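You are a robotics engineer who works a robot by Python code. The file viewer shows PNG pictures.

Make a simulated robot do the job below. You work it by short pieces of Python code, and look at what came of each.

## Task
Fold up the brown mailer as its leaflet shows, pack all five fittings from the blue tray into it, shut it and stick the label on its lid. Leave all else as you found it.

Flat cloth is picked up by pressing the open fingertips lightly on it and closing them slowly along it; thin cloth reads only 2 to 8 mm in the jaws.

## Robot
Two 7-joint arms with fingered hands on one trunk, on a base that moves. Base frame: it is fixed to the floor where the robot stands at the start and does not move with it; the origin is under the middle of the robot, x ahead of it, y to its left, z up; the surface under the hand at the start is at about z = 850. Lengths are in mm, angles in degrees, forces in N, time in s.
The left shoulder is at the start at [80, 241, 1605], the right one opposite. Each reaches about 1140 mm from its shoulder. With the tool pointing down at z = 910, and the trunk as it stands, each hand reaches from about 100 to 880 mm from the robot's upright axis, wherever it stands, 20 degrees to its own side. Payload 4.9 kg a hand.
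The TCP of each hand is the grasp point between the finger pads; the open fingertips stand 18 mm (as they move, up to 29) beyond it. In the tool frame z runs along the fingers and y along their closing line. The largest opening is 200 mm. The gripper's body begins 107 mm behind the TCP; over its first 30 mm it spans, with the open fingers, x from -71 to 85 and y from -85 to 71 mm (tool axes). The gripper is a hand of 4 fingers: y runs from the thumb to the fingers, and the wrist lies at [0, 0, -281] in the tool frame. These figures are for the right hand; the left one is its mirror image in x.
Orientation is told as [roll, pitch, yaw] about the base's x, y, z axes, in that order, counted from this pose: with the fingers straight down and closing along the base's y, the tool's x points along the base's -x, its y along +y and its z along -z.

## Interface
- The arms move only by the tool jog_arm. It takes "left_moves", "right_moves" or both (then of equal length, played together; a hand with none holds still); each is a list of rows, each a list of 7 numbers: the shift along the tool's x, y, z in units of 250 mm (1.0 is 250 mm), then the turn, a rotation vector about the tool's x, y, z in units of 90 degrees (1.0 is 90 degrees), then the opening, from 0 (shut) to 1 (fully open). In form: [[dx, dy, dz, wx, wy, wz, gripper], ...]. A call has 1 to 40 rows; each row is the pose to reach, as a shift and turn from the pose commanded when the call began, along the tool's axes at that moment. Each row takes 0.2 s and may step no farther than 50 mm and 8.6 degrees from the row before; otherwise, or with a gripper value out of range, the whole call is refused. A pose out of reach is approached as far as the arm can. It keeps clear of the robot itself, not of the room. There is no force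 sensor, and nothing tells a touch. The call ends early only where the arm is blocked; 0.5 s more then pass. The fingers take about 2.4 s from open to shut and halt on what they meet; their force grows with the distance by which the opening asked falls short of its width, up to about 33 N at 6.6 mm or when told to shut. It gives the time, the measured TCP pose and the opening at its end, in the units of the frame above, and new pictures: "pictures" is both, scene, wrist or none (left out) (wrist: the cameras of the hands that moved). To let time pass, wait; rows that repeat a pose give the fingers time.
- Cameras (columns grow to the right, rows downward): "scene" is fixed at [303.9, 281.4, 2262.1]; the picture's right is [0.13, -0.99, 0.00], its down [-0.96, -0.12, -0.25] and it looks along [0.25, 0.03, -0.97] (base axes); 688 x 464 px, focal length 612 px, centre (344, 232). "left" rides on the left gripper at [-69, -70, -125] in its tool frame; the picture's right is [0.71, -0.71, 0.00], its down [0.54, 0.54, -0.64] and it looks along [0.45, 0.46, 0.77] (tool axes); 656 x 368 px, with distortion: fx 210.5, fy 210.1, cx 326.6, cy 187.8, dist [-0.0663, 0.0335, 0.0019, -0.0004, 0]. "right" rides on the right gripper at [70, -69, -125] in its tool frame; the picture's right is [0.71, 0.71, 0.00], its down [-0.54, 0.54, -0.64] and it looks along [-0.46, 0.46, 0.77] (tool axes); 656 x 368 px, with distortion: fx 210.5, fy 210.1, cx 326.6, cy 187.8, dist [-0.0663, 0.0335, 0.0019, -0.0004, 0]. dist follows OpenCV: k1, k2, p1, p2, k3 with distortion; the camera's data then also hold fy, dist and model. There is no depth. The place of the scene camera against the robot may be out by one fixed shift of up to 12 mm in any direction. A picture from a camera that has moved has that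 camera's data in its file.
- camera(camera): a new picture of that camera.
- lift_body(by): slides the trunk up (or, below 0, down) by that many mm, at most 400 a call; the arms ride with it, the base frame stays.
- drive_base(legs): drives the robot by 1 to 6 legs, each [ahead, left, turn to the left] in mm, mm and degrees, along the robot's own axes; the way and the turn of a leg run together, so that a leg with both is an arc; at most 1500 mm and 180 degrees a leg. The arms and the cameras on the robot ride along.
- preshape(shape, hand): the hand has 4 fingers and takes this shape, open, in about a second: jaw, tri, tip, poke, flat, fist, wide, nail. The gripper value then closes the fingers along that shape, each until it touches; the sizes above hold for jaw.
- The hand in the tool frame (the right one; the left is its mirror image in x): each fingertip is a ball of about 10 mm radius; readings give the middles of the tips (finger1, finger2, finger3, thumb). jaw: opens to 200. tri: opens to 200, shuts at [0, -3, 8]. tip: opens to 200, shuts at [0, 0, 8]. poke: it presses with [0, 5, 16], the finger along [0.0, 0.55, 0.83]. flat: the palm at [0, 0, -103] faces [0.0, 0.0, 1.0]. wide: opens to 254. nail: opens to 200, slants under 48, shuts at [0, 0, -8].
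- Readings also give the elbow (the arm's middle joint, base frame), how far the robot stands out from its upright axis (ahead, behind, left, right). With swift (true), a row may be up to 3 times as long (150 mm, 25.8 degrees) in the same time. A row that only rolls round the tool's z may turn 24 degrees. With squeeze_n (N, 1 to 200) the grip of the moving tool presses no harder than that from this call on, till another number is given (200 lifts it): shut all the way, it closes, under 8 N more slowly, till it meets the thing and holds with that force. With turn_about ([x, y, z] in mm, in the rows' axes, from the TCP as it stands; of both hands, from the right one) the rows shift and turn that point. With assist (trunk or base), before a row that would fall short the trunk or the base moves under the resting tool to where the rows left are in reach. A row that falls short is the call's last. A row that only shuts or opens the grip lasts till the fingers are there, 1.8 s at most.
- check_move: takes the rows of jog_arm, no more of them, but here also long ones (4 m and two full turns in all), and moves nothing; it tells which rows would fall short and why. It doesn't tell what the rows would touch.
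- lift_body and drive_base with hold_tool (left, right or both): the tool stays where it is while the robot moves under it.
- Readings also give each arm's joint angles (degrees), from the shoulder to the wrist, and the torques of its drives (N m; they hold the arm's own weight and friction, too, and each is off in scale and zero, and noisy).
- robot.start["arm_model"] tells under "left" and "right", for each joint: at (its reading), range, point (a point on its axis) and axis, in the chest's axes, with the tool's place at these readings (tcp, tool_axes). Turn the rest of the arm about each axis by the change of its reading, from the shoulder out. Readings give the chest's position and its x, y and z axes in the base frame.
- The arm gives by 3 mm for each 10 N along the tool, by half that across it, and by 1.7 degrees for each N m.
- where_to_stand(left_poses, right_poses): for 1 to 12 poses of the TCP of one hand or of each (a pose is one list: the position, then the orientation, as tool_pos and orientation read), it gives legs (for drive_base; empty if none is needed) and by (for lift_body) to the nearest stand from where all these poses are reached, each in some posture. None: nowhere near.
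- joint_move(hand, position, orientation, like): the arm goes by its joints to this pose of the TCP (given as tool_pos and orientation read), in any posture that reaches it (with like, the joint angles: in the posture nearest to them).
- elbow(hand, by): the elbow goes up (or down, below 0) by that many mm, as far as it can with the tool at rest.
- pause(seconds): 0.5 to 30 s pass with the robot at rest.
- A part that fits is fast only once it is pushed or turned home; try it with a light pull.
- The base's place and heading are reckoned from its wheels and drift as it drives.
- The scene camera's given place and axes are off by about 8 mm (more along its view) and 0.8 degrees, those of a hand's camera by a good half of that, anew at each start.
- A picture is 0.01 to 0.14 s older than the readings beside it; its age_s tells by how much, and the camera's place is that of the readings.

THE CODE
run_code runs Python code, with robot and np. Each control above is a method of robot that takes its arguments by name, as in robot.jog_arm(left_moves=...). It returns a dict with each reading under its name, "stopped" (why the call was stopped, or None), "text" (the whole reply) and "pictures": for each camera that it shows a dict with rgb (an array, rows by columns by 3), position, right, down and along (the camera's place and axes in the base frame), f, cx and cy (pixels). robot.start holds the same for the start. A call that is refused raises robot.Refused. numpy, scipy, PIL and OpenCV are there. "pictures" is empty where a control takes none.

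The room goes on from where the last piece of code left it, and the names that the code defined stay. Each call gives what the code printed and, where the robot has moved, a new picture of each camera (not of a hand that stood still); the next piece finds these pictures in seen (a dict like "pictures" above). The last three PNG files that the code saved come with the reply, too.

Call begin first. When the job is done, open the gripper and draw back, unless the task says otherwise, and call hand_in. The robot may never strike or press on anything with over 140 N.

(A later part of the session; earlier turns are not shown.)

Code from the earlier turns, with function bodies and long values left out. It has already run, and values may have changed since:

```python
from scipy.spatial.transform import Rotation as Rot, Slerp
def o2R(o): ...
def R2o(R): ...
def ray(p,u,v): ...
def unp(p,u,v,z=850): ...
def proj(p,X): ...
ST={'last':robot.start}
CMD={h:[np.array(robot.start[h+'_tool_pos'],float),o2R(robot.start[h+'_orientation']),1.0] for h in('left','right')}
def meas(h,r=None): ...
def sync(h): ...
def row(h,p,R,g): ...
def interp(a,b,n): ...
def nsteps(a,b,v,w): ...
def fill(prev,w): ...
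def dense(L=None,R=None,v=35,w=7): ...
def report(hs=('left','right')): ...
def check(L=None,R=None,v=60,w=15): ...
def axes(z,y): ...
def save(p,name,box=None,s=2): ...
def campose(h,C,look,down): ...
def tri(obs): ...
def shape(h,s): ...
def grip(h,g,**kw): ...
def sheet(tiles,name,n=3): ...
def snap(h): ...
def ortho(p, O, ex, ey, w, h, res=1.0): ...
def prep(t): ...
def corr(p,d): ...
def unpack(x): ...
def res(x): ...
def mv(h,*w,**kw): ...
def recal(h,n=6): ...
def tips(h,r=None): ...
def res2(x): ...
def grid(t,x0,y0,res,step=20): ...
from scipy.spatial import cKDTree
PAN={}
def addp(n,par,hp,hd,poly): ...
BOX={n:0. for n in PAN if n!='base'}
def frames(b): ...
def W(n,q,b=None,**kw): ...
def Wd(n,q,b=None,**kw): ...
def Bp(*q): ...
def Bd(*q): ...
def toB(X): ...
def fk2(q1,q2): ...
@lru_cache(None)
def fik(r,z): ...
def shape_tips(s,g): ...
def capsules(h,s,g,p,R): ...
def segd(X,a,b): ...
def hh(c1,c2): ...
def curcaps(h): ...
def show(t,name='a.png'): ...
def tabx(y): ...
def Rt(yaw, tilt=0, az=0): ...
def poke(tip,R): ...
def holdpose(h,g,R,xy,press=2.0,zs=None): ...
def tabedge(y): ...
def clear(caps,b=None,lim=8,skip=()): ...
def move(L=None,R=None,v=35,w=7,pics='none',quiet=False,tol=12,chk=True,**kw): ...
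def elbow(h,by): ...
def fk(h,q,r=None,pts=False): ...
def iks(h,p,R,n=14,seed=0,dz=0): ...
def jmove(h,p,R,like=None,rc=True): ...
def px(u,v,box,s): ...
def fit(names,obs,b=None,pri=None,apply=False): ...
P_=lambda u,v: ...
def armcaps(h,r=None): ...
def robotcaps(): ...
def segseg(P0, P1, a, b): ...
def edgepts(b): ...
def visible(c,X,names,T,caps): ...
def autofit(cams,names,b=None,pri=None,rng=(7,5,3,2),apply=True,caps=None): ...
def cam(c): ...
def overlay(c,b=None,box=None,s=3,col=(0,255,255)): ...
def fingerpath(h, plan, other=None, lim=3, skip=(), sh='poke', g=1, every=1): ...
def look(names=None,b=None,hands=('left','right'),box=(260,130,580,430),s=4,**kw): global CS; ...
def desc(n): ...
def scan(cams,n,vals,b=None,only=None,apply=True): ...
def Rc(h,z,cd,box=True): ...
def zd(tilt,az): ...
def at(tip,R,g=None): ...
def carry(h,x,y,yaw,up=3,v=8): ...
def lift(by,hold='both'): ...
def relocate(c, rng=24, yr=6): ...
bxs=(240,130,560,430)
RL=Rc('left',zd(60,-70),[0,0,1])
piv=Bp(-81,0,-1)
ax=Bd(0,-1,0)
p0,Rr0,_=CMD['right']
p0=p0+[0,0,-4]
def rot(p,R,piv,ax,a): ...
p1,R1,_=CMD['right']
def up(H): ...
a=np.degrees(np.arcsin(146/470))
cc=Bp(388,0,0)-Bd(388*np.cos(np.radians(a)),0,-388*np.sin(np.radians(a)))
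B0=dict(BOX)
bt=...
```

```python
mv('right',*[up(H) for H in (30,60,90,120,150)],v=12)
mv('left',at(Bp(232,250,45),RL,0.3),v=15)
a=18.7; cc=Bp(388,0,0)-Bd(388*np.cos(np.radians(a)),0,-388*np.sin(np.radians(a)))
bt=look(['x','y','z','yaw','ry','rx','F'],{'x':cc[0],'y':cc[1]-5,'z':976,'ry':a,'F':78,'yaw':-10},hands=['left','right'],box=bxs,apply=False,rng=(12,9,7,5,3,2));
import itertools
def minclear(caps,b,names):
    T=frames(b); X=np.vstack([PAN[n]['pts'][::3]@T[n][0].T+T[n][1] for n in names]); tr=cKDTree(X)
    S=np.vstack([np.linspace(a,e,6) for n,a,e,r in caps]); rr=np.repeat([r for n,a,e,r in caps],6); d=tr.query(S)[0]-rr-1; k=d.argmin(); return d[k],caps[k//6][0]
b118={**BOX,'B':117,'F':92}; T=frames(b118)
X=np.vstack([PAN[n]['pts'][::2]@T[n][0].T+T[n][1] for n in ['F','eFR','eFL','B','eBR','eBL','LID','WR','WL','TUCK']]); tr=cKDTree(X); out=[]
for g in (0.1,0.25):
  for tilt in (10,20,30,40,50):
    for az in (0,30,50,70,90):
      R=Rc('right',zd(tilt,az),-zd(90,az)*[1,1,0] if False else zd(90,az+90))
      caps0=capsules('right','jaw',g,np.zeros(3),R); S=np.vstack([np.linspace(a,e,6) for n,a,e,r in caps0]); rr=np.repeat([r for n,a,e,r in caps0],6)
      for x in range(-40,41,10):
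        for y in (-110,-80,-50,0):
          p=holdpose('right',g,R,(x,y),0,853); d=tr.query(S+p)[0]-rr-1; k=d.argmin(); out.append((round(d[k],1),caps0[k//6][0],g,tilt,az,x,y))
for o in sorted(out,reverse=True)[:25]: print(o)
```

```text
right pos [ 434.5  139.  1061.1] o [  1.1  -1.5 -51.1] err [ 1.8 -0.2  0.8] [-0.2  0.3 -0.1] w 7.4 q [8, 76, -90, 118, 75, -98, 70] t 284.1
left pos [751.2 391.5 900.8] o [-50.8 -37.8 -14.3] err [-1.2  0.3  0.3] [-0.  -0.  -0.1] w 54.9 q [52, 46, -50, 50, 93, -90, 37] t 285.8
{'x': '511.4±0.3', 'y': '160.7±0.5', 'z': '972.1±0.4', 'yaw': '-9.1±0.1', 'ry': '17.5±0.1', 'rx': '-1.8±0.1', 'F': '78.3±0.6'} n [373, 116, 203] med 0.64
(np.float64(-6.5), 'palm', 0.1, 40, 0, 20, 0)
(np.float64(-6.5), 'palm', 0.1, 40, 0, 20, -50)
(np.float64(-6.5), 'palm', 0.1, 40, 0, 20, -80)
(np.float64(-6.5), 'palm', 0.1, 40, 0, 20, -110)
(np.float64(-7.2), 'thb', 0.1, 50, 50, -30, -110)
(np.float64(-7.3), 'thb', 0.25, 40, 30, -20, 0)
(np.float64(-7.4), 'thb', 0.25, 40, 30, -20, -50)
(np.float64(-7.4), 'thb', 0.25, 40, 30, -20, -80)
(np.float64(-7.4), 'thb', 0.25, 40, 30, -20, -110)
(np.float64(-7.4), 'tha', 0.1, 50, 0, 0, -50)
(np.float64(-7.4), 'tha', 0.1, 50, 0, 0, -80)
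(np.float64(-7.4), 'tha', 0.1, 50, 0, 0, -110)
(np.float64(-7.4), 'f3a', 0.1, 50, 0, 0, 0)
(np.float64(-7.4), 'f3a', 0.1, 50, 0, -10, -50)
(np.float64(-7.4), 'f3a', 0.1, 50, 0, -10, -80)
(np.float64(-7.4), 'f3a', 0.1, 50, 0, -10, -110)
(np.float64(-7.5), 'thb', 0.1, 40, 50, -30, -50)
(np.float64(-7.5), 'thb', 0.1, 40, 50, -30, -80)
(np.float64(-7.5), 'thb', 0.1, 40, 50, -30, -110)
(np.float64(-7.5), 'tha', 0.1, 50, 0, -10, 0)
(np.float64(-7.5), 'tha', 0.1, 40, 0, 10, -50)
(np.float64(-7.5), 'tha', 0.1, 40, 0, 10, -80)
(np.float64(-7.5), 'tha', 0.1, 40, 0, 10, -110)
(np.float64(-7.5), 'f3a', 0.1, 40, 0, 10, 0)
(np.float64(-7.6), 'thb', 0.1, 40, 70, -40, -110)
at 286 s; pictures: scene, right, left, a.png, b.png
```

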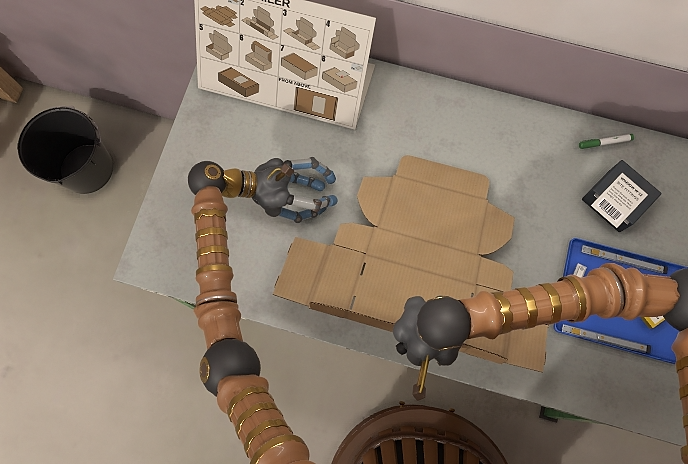

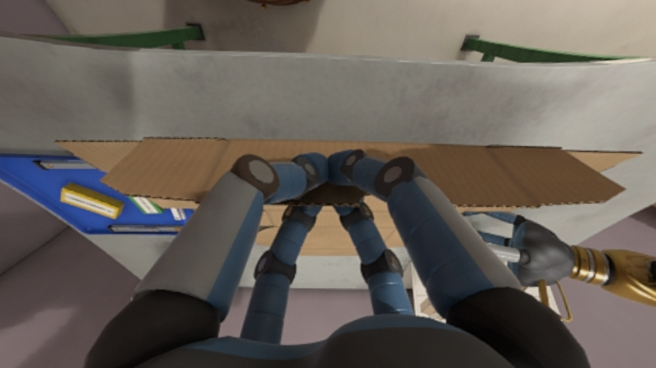

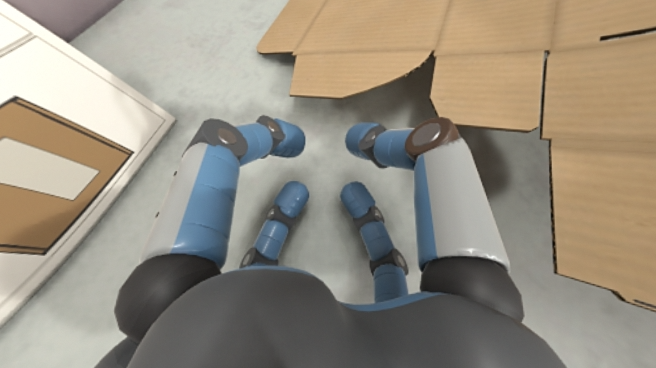

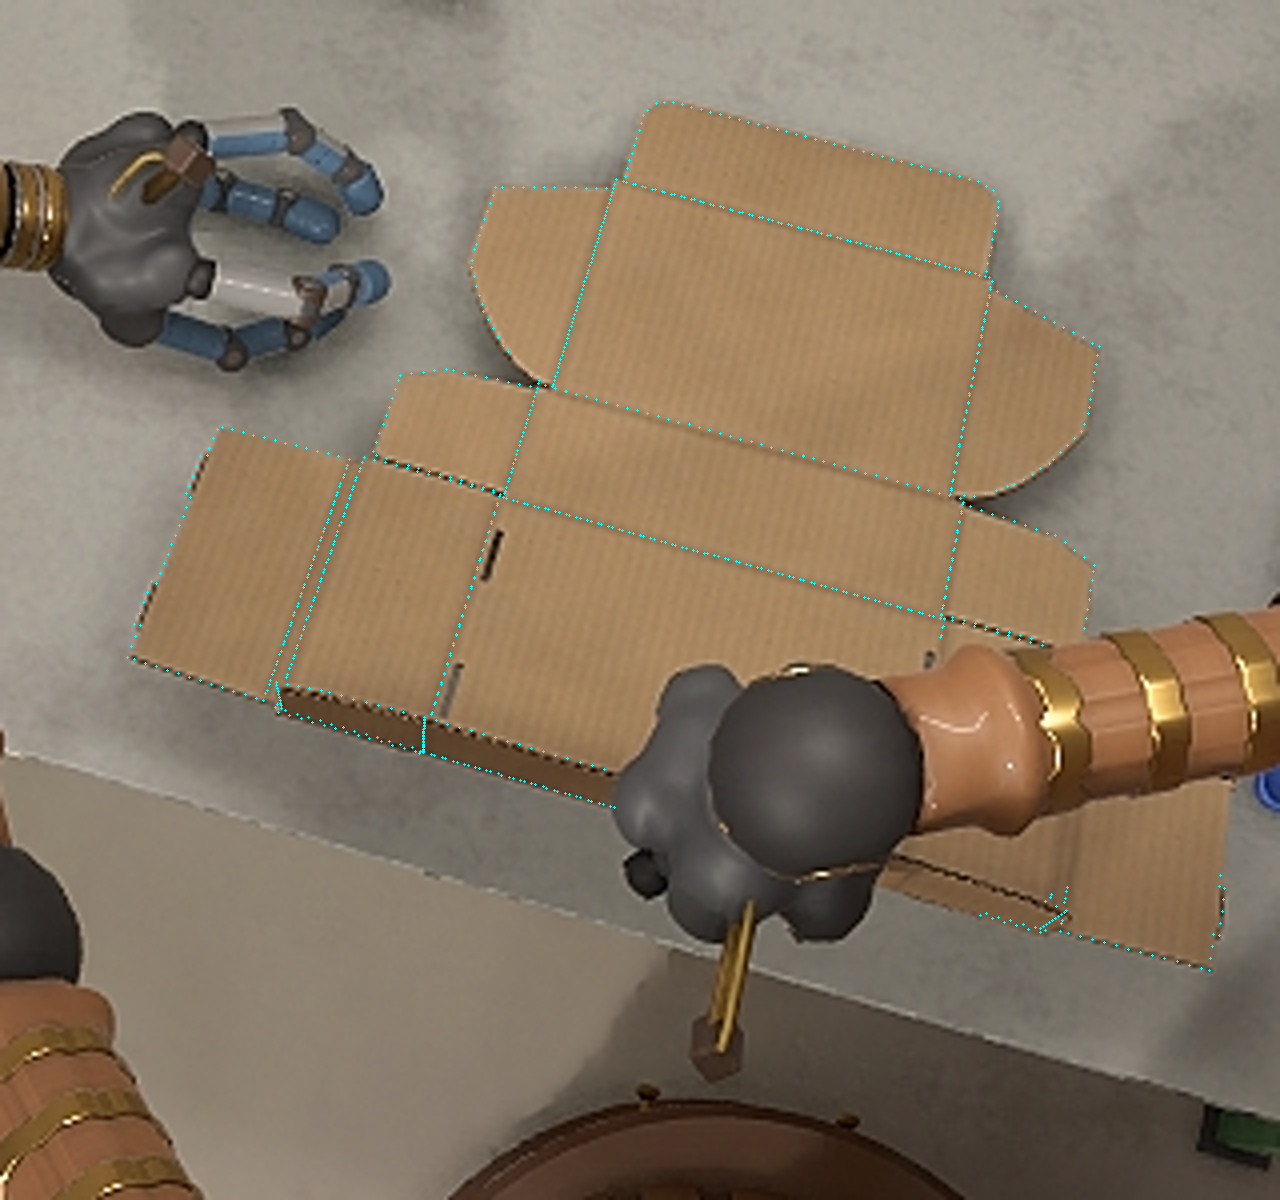

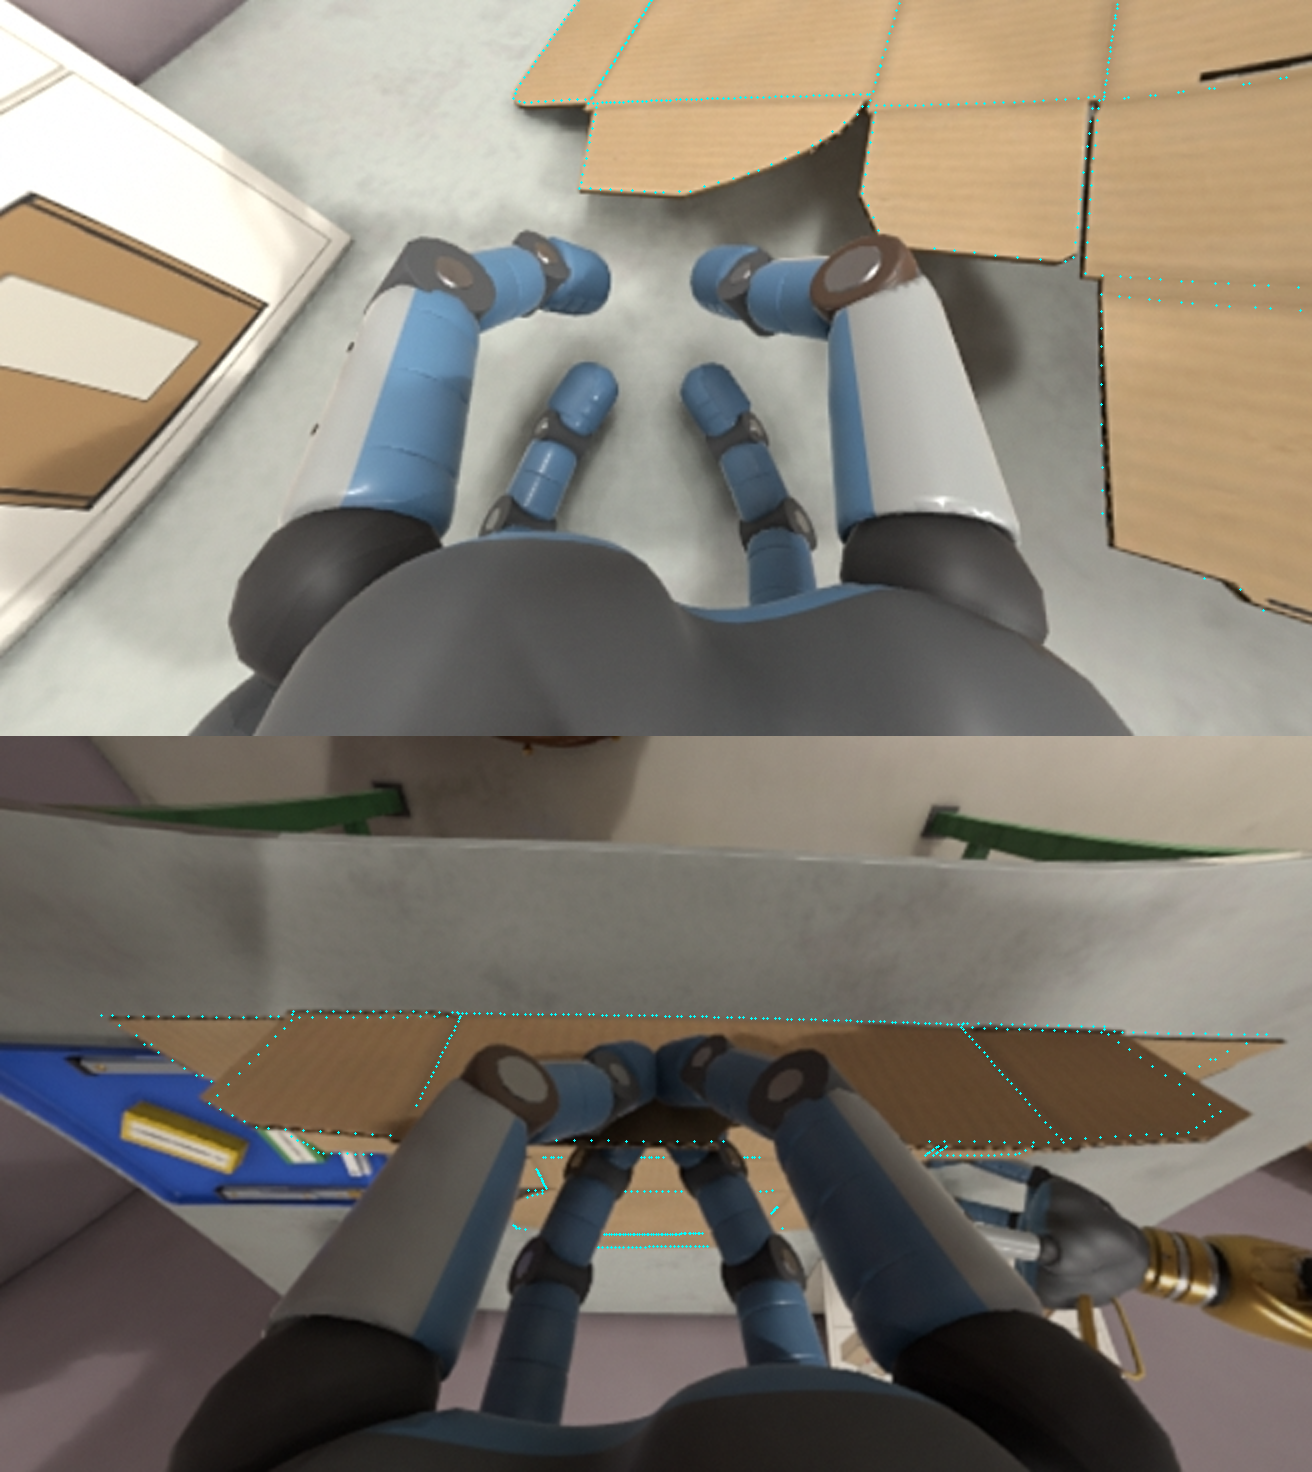

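```python
far=W('TUCK',(388,0,0),bt); th=np.radians(bt['yaw']); BOX.update(yaw=bt['yaw'],x=far[0]-388*np.cos(th),y=far[1]-388*np.sin(th),F=95); print(BOX['x'],BOX['y'])
RL=Rc('left',zd(62,-75),[0,0,1]); gL=0.38
for y in (220,190,160,140,125): print(y,clear(capsules('left','jaw',gL,*at(Bp(250,y,44),RL)[:2]),bt,lim=8))
b10={**BOX,'B':9}; print(clear(capsules('left','jaw',gL,*at(Bp(250,125,44),RL)[:2]),b10,lim=12))
check(L=[at(Bp(250,240,44),RL),at(Bp(250,125,44),RL)])
```

```text
493.65222961239186 163.55253323936398
220 {'f2b/table': 2.3, 'f2tip/table': 2.3, 'f3b/table': 2.3, 'f3tip/table': 2.3}
190 {'f2b/table': 2.3, 'f2tip/table': 2.3, 'f3b/table': 2.3, 'f3tip/table': 2.3}
160 {'f2tip/WL': 6.4, 'f2b/table': 2.3, 'f2tip/table': 2.3, 'f3b/table': 2.3, 'f3tip/table': 2.3}
140 {'f2b/WL': 7.5, 'f2tip/WL': 7.1, 'f2b/table': 2.3, 'f2tip/table': 2.3, 'f3b/table': 2.3, 'f3tip/table': 2.3}
125 {'f2b/WL': 4.0, 'f2tip/WL': 7.5, 'f2b/table': 2.3, 'f2tip/table': 2.3, 'f3b/table': 2.3, 'f3tip/table': 2.3}
{'f3tip/LID': 5.6, 'f2b/WL': 6.3, 'f2tip/WL': 6.1, 'f3b/WL': -8.5, 'f3tip/WL': -4.1, 'f2a/table': 11.6, 'f2b/table': 2.3, 'f2tip/table': 2.3, 'f3a/table': 11.6, 'f3b/table': 2.3, 'f3tip/table': 2.3}
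every row is in reach
left fingertips at the last pose, as now bent (base frame): [[786.0, 238.0, 917.0], [784.0, 262.0, 872.0], [733.0, 257.0, 872.0], [735.0, 232.0, 918.0]]
at 286 s; pictures: scene
```

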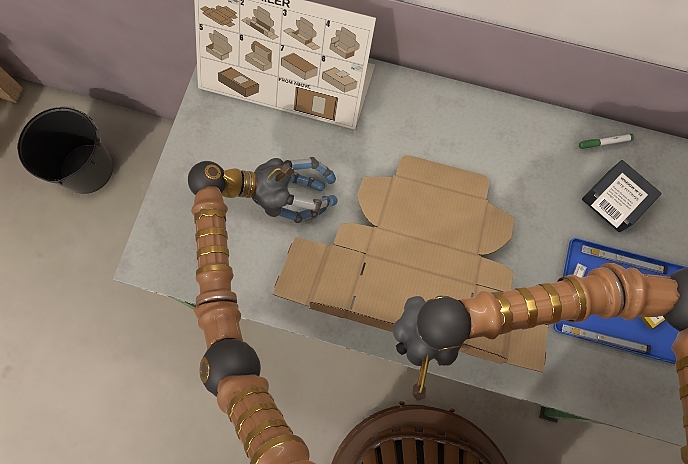

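```python
mv('left',at(Bp(250,240,47),RL,gL),v=15)
mv('left',at(Bp(250,125,47),RL,gL),v=10)
def Rfork(tilt,az,roll):
    R=Rc('left',zd(tilt,az),[0,0,1]); return Rot.from_rotvec(Bd(0,-1,0)*np.radians(roll)).as_matrix()@R
move(L=[at(Bp(250,125,47+k*4),Rfork(62+k*1.5,-75,k*1.5)) for k in range(1,6)],R=[up(H) for H in (120,90,60,30)]+[(p1+Bd(2,0,3),R1)],v=8)
bt=look(['x','y','z','yaw','ry','rx','F'],{'z':851.5+11,'ry':-8,'F':100},hands=['left','right'],box=bxs,apply=False,rng=(12,9,7,5,3,2));
```

```text
left pos [778.2 368.4 902.2] o [-53.2 -38.9 -19.4] err [ 0.6  0.3 -0.1] [-0.2 -0.2 -0.3] w 75.5 q [40, 54, -48, 28, 98, -94, 25] t 286.9
left pos [758.5 252.5 900.6] o [-53.  -38.7 -19.5] err [-1.  -2.1 -1.7] [ 0.  -0.1 -0.2] w 75.6 q [46, 41, -51, 57, 93, -87, 42] t 289.8
left pos [757.5 253.9 918.9] o [-60.8 -49.  -14.3] err [-1.6 -1.2 -2.1] [ 0.3 -0.1  0. ] w 75.8 q [46, 39, -48, 55, 100, -88, 32] t 294.4
right pos [410.8 142.2 912.6] o [  1.4  -1.5 -50.8] err [ 0.5  0.3 -0.7] [-0.   0.1  0.2] w 6.9 q [9, 66, -103, 113, 61, -89, 69] t 294.4
{'x': '496.8±0.3', 'y': '163.1±0.5', 'z': '864.7±0.2', 'yaw': '-8.1±0.1', 'ry': '-7.4±0.1', 'rx': '0.3±0.1', 'F': '93.8±0.6'} n [348, 211, 211] med 0.7
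at 294 s; pictures: scene, right, left, a.png, b.png
```

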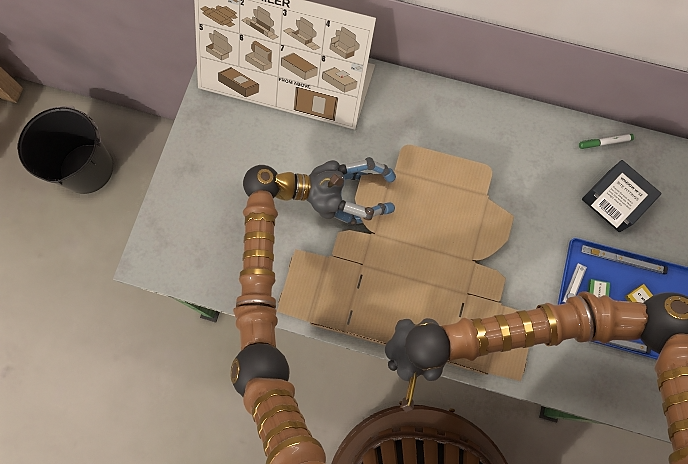

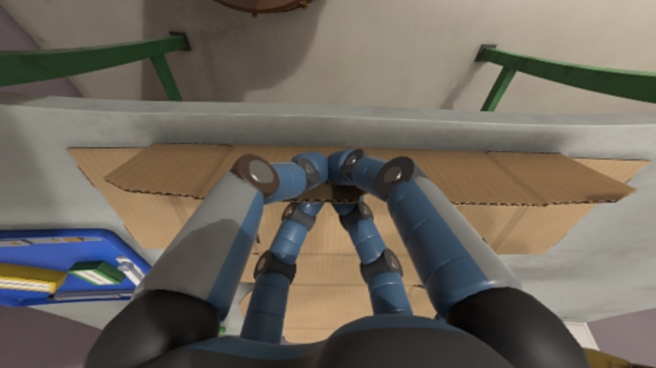

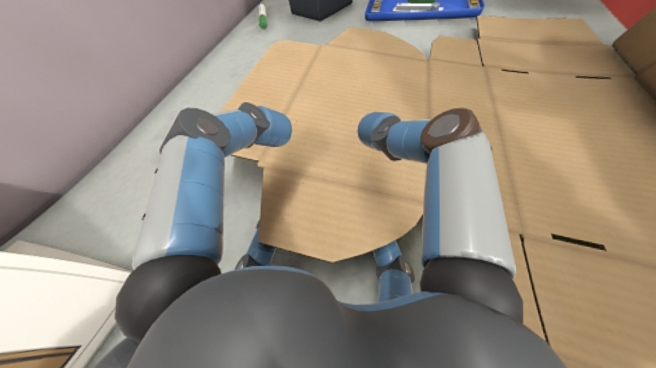

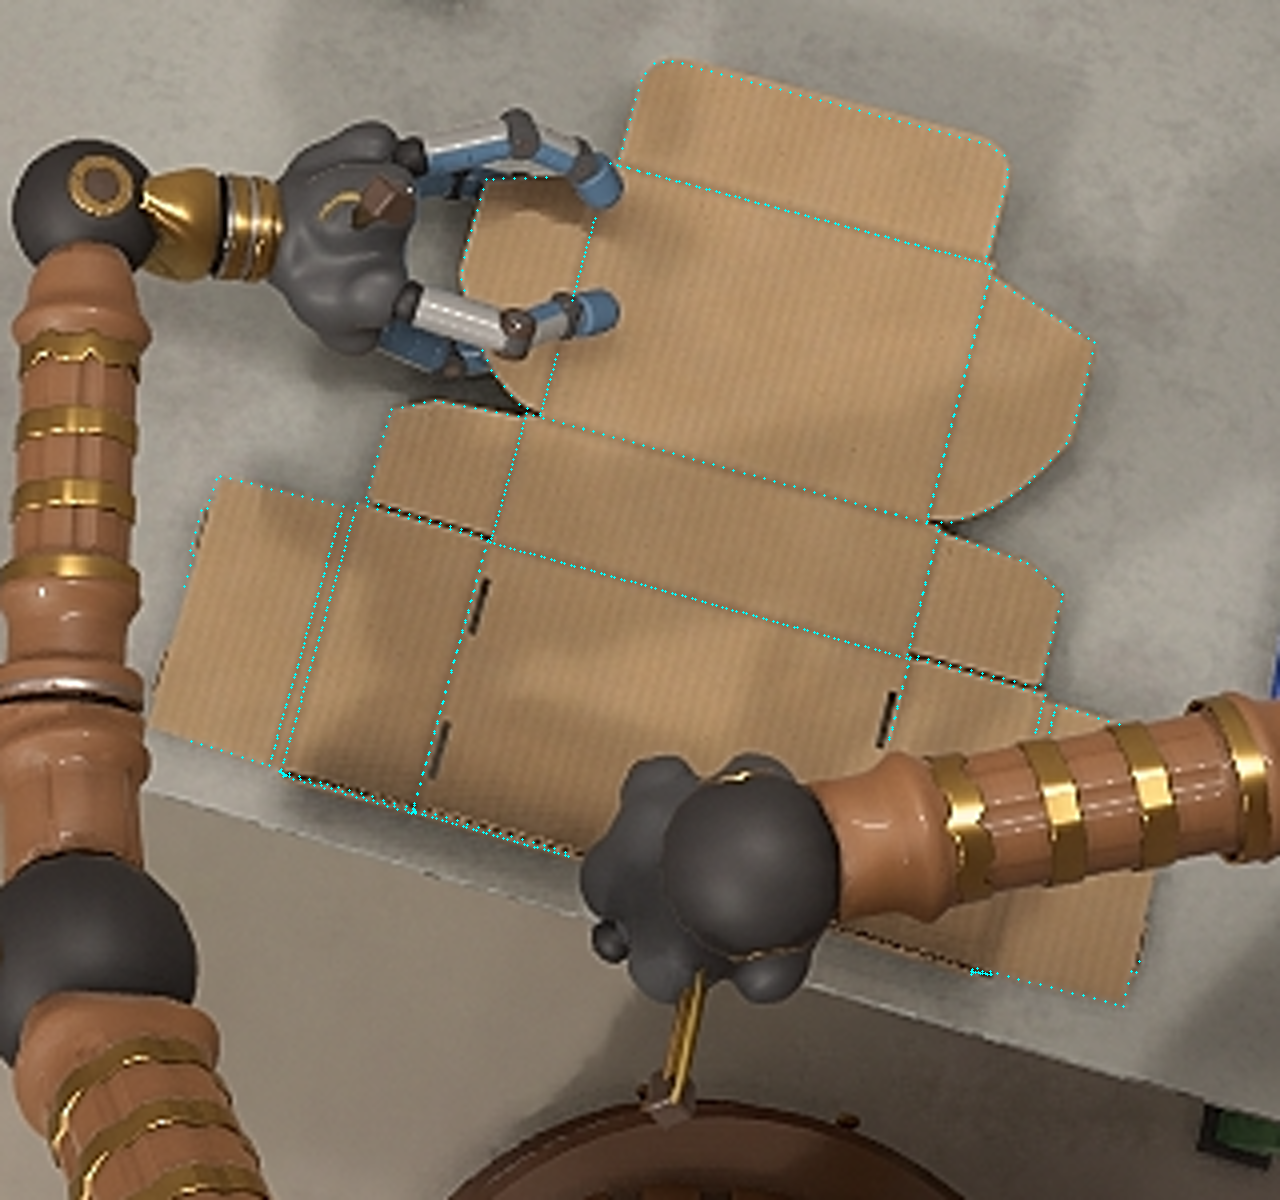

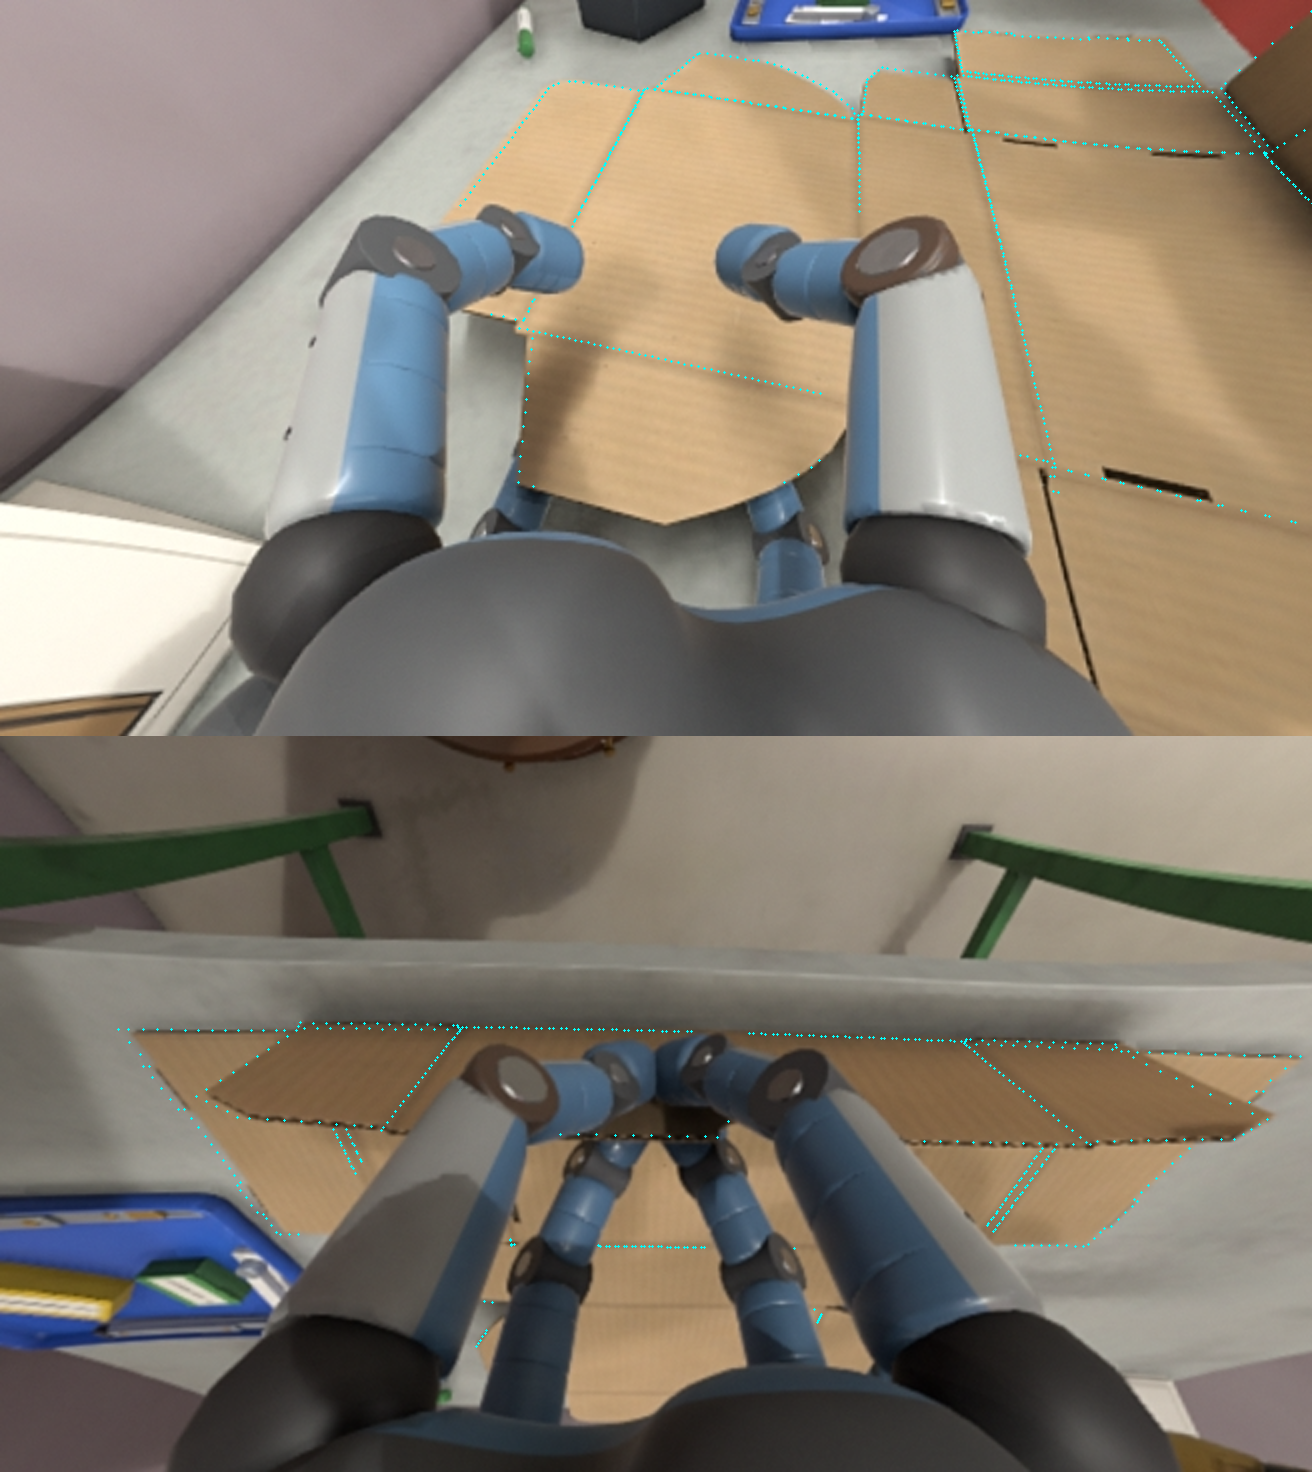

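```python
BOX.update(x=bt['x'],y=bt['y'],yaw=bt['yaw'],F=92)
mv('right',(CMD['right'][0]+[0,0,-2],None,0.3),(None,None,0.3),squeeze_n=200)
mv('right',(CMD['right'][0]+[0,0,55],))
RR=Rc('right',[0,0,-1],[-1,0,0]); pR=holdpose('right',0.3,RR,(15,0),press=5,zs=854)
mv('right',(pR+[0,0,100],RR),(pR+[0,0,30],))
mv('right',(pR,),v=4)
look(['x','y','yaw','F','B','LID','WL'],{'B':16},box=bxs,rng=(9,7,5,3,2));
```

```text
right pos [411.2 142.  909.7] o [  1.2  -1.5 -50.8] err [ 0.9  0.1 -1.6] [-0.1  0.3  0.2] w 18.0 q [9, 66, -103, 113, 61, -89, 68] t 295.3
right pos [411.4 140.9 965.5] o [  1.3  -1.5 -50.9] err [ 1.1 -1.  -0.8] [-0.1  0.2  0.1] w 60.3 q [8, 70, -99, 117, 66, -92, 70] t 296.2
right pos [512.3 162.6 895.8] o [ -0.2   0.  -53.1] err [ 0.6  1.6 -1.2] [-0.1  0.2 -0. ] w 60.3 q [7, 67, -99, 97, 66, -84, 56] t 297.8
right pos [513.1 160.1 872.3] o [ -0.1  -0.2 -53. ] err [ 1.4 -0.9  5.3] [-0.2 -0.   0.1] w 60.6 q [7, 65, -100, 95, 64, -83, 55] t 299.7
{'x': '498.7±0.2', 'y': '161.3±0.4', 'yaw': '-7.9±0.1', 'F': '88.4±0.2', 'B': '14.0±0.5', 'LID': '4.6±0.8', 'WL': '6.4±15.4'} n [337, 186, 115] med 0.43
at 300 s; pictures: scene, right, a.png, b.png
```

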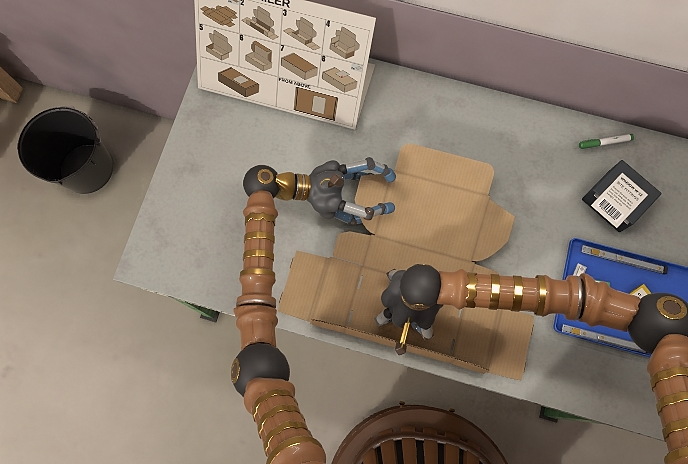

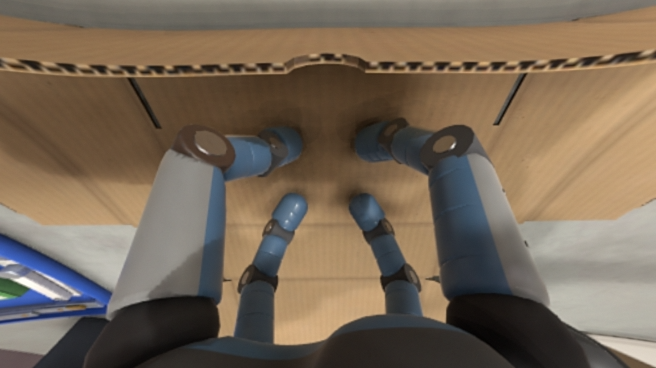

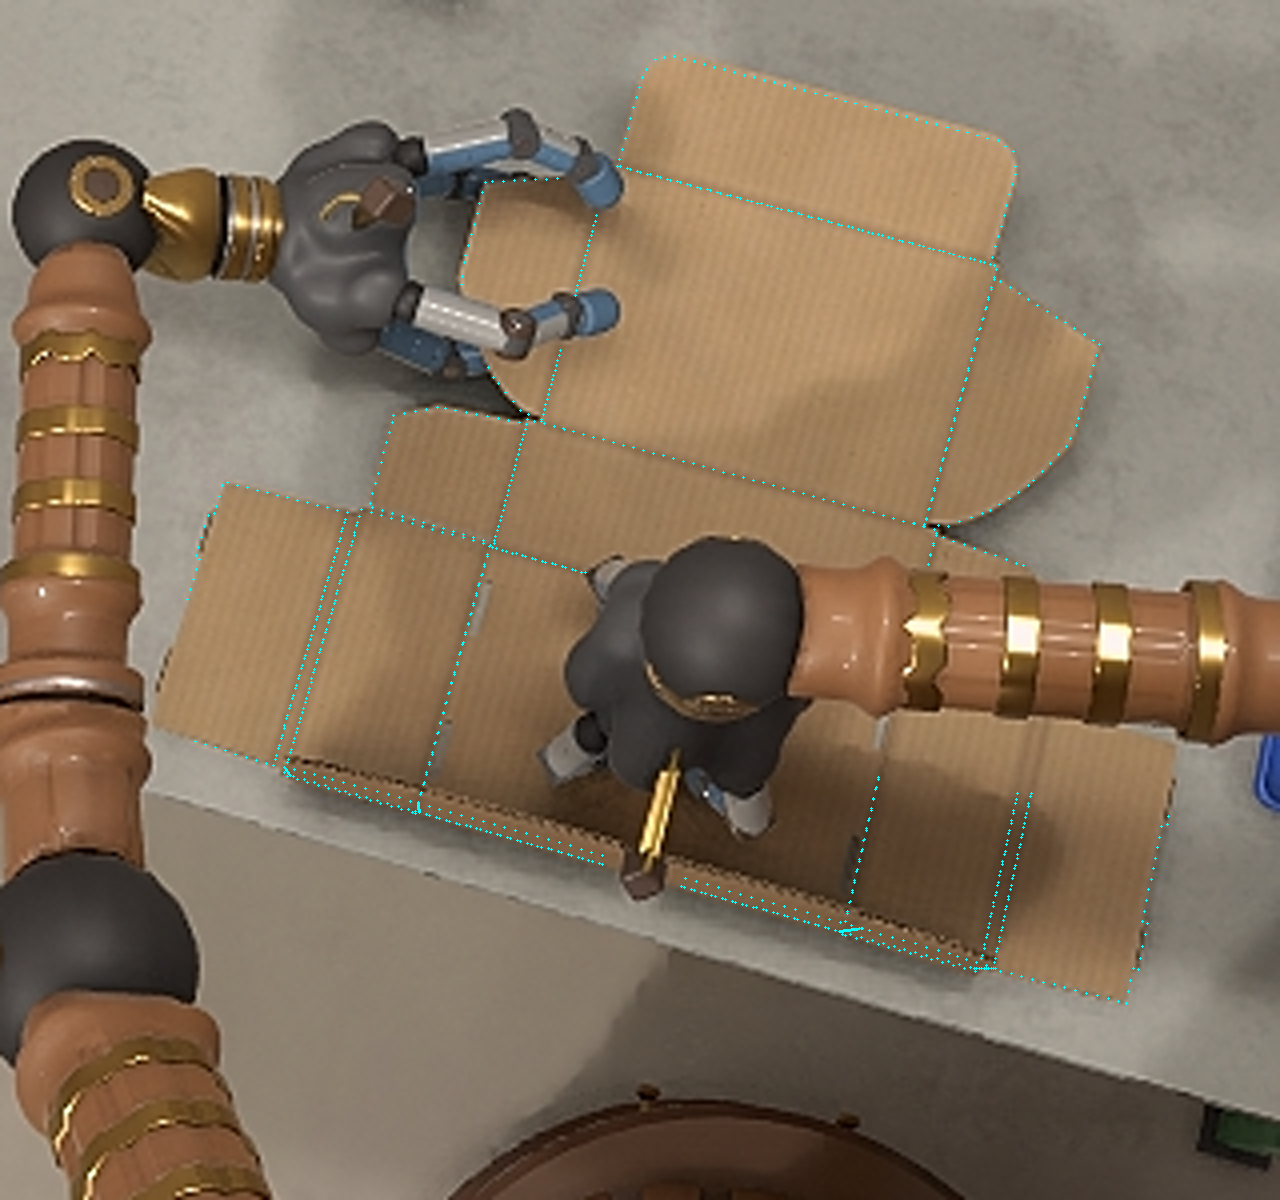

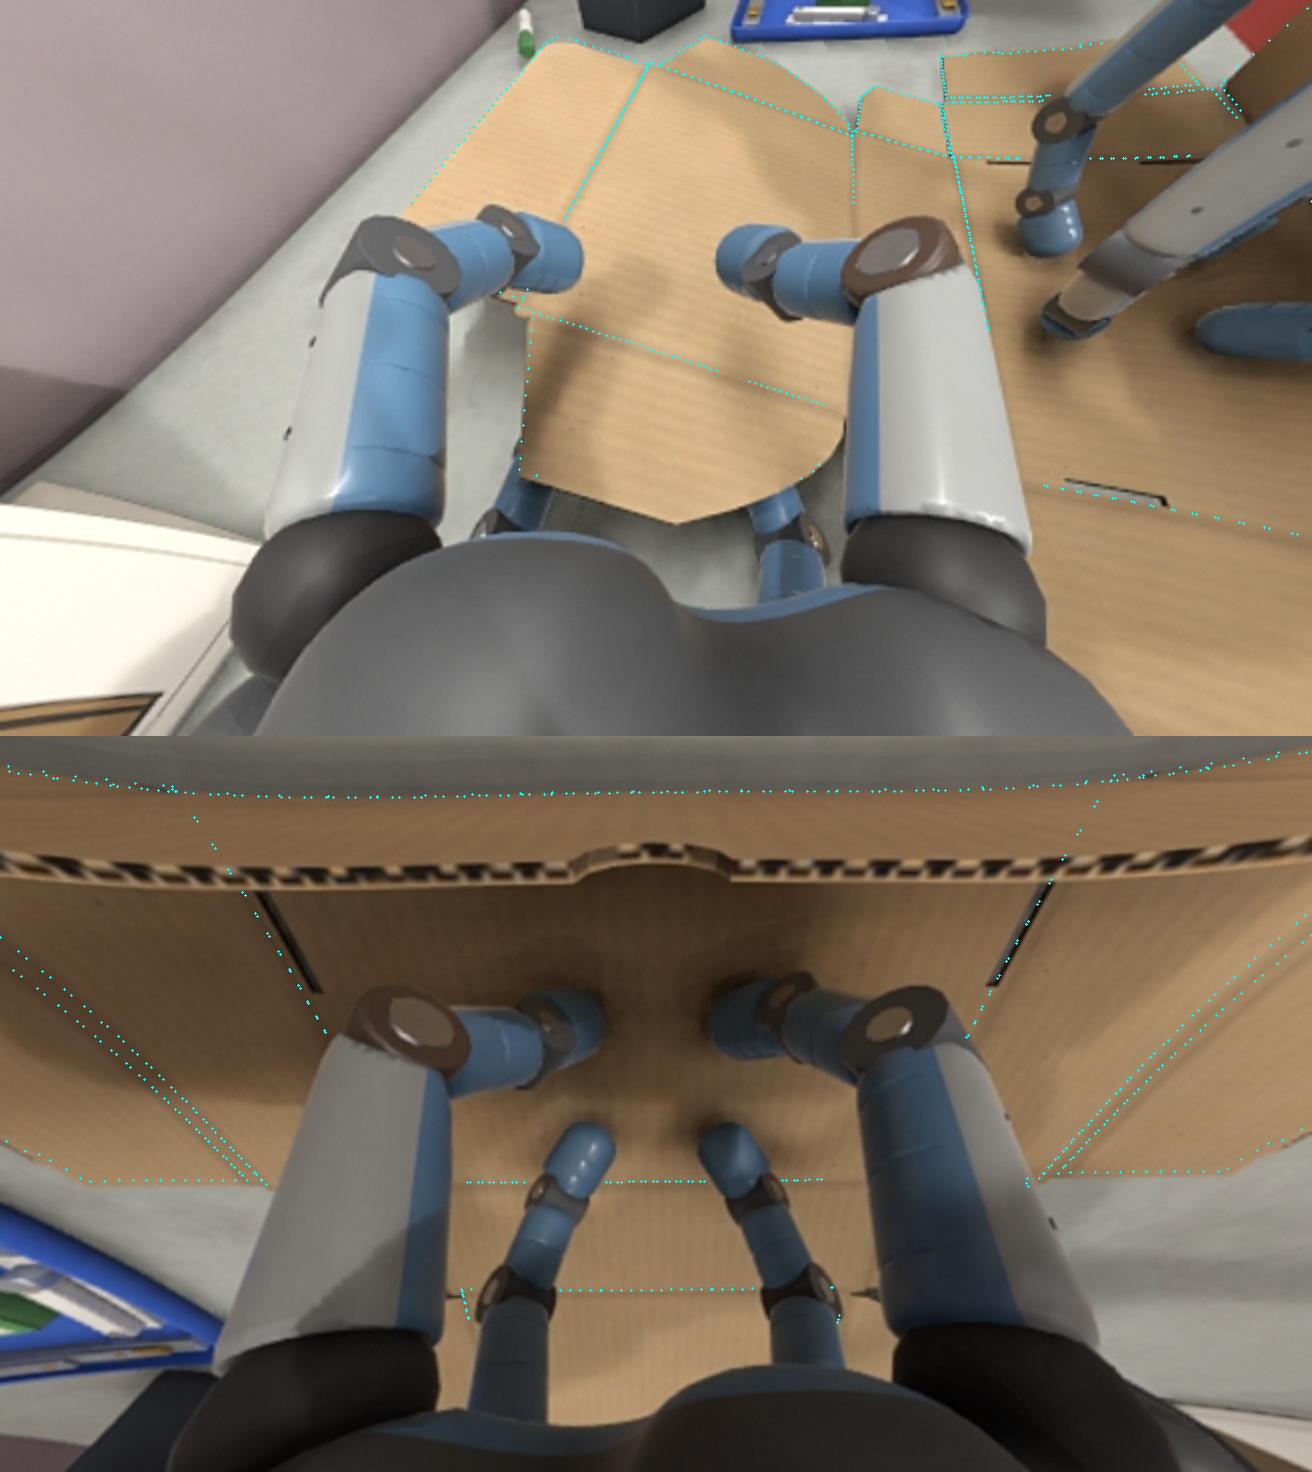

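```python
BOX.update(F=96,WL=0)
def fork(B,x,y,d,tau,sk,g,LID=3):
    kw=dict(B=B,LID=LID); t,s=np.radians([tau,sk])
    z=Wd('LID',[np.sin(s)*np.cos(t),-np.cos(s)*np.cos(t),-np.sin(t)],**kw); n=Wd('LID',[0,0,1],**kw)
    return at(W('LID',(x,y,d),**kw),Rc('left',z,n,box=False),g)
Rl_,tl_=frames(BOX)['LID']; print('now',((CMD['left'][0]+CMD['left'][1]@[0,0,8]-tl_)@Rl_).round(),(CMD['left'][1][:,2]@Rl_).round(2))
fp=[(20,fork(20,250,122,19,18,14,.38)),(28,fork(28,243,112,20,8,12,.34)),(36,fork(36,232,105,12,0,8,.24))]+[(B,fork(B,228,103,8,0,np.interp(B,[36,90],[8,-10]),.18)) for B in (44,52,60,68,76,84)]
cR=curcaps('right')
for B,(p,R,g) in fp:
    b={**BOX,'B':B,'LID':3}; cp=capsules('left','jaw',g,p,R); print(B,clear(cp,b,5),hh(cp,cR),clear(cR,b,10,skip=('base','table')))
check(L=[w for B,w in fp]);
```

```text
now [260. 121.  17.] [ 0.15 -0.91 -0.38]
20 {'f3tip/LID': 4.2, 'f2tip/WL': 2.3, 'f3tip/WL': 2.4} (107.3, 'thb', 'f2a') {}
28 {'f2tip/LID': 1.5, 'f3tip/LID': -0.1, 'f2tip/WL': -0.2, 'f3tip/WL': 1.7} (92.8, 'thb', 'f2a') {}
36 {'f2tip/LID': 1.0, 'f3tip/LID': 1.1, 'f2tip/WL': 3.6} (84.7, 'thtip', 'f2a') {}
44 {'f2tip/LID': 0.8, 'f3tip/LID': 0.9} (78.9, 'thtip', 'f2a') {}
52 {'f2tip/LID': 0.9, 'f3tip/LID': 0.8} (71.5, 'thb', 'palm') {}
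60 {'f2tip/LID': 0.8, 'f3tip/LID': 0.8} (61.3, 'thtip', 'palm') {}
68 {'f2tip/LID': 0.8, 'f3tip/LID': 0.9} (50.4, 'thtip', 'palm') {}
76 {'f2tip/LID': 0.9, 'f3tip/LID': 0.8} (41.8, 'thtip', 'palm') {}
84 {'f2tip/LID': 0.8, 'f3tip/LID': 0.8, 'f3tip/WL': 4.9} (37.4, 'thtip', 'palm') {'palm/LID': 8.6}
every row is in reach
left fingertips at the last pose, as now bent (base frame): [[565.0, 251.0, 1032.0], [631.0, 241.0, 1029.0], [630.0, 251.0, 961.0], [562.0, 261.0, 966.0]]
at 300 s; pictures: scene
```

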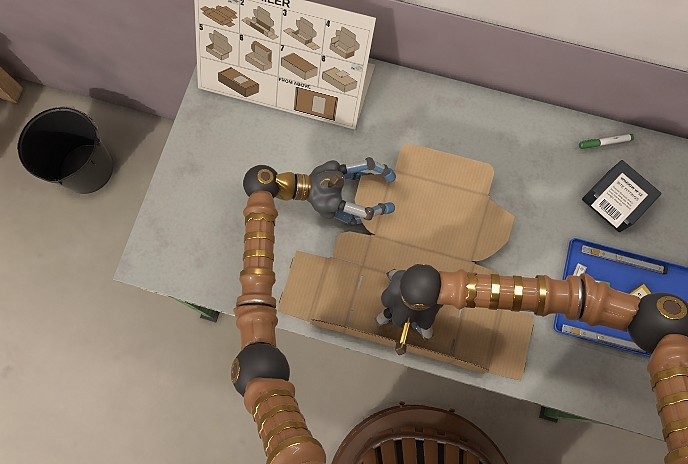

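```python
mv('left',*[w for B,w in fp[:-1]],v=8,w=3); print(ST['last']['left_joint torques'],ST['last']['right_joint torques'])
look(['x','y','yaw','B','LID'],{'B':73,'LID':4},box=bxs,rng=(9,7,5,3,2));
```

```text
left pos [616.1 256.  996.3] o [ 80.1 -55.6 179.2] err [-2.2 -0.7 -0.9] [ 0.3 -0.1 -0.1] w 36.2 q [57, 33, -52, 69, 110, -108, -35] t 306.4
[2.88, 34.75, 8.12, 12.68, 2.64, -0.45, 0.42] [1.99, 18.01, 6.29, 2.32, -0.37, 0.1, 0.08]
{'x': '497.2±0.2', 'y': '161.8±0.4', 'yaw': '-7.8±0.1', 'B': '76.3±0.9', 'LID': '3.6±1.3'} n [329, 107, 152] med 0.65
at 306 s; pictures: scene, left, a.png, b.png
```

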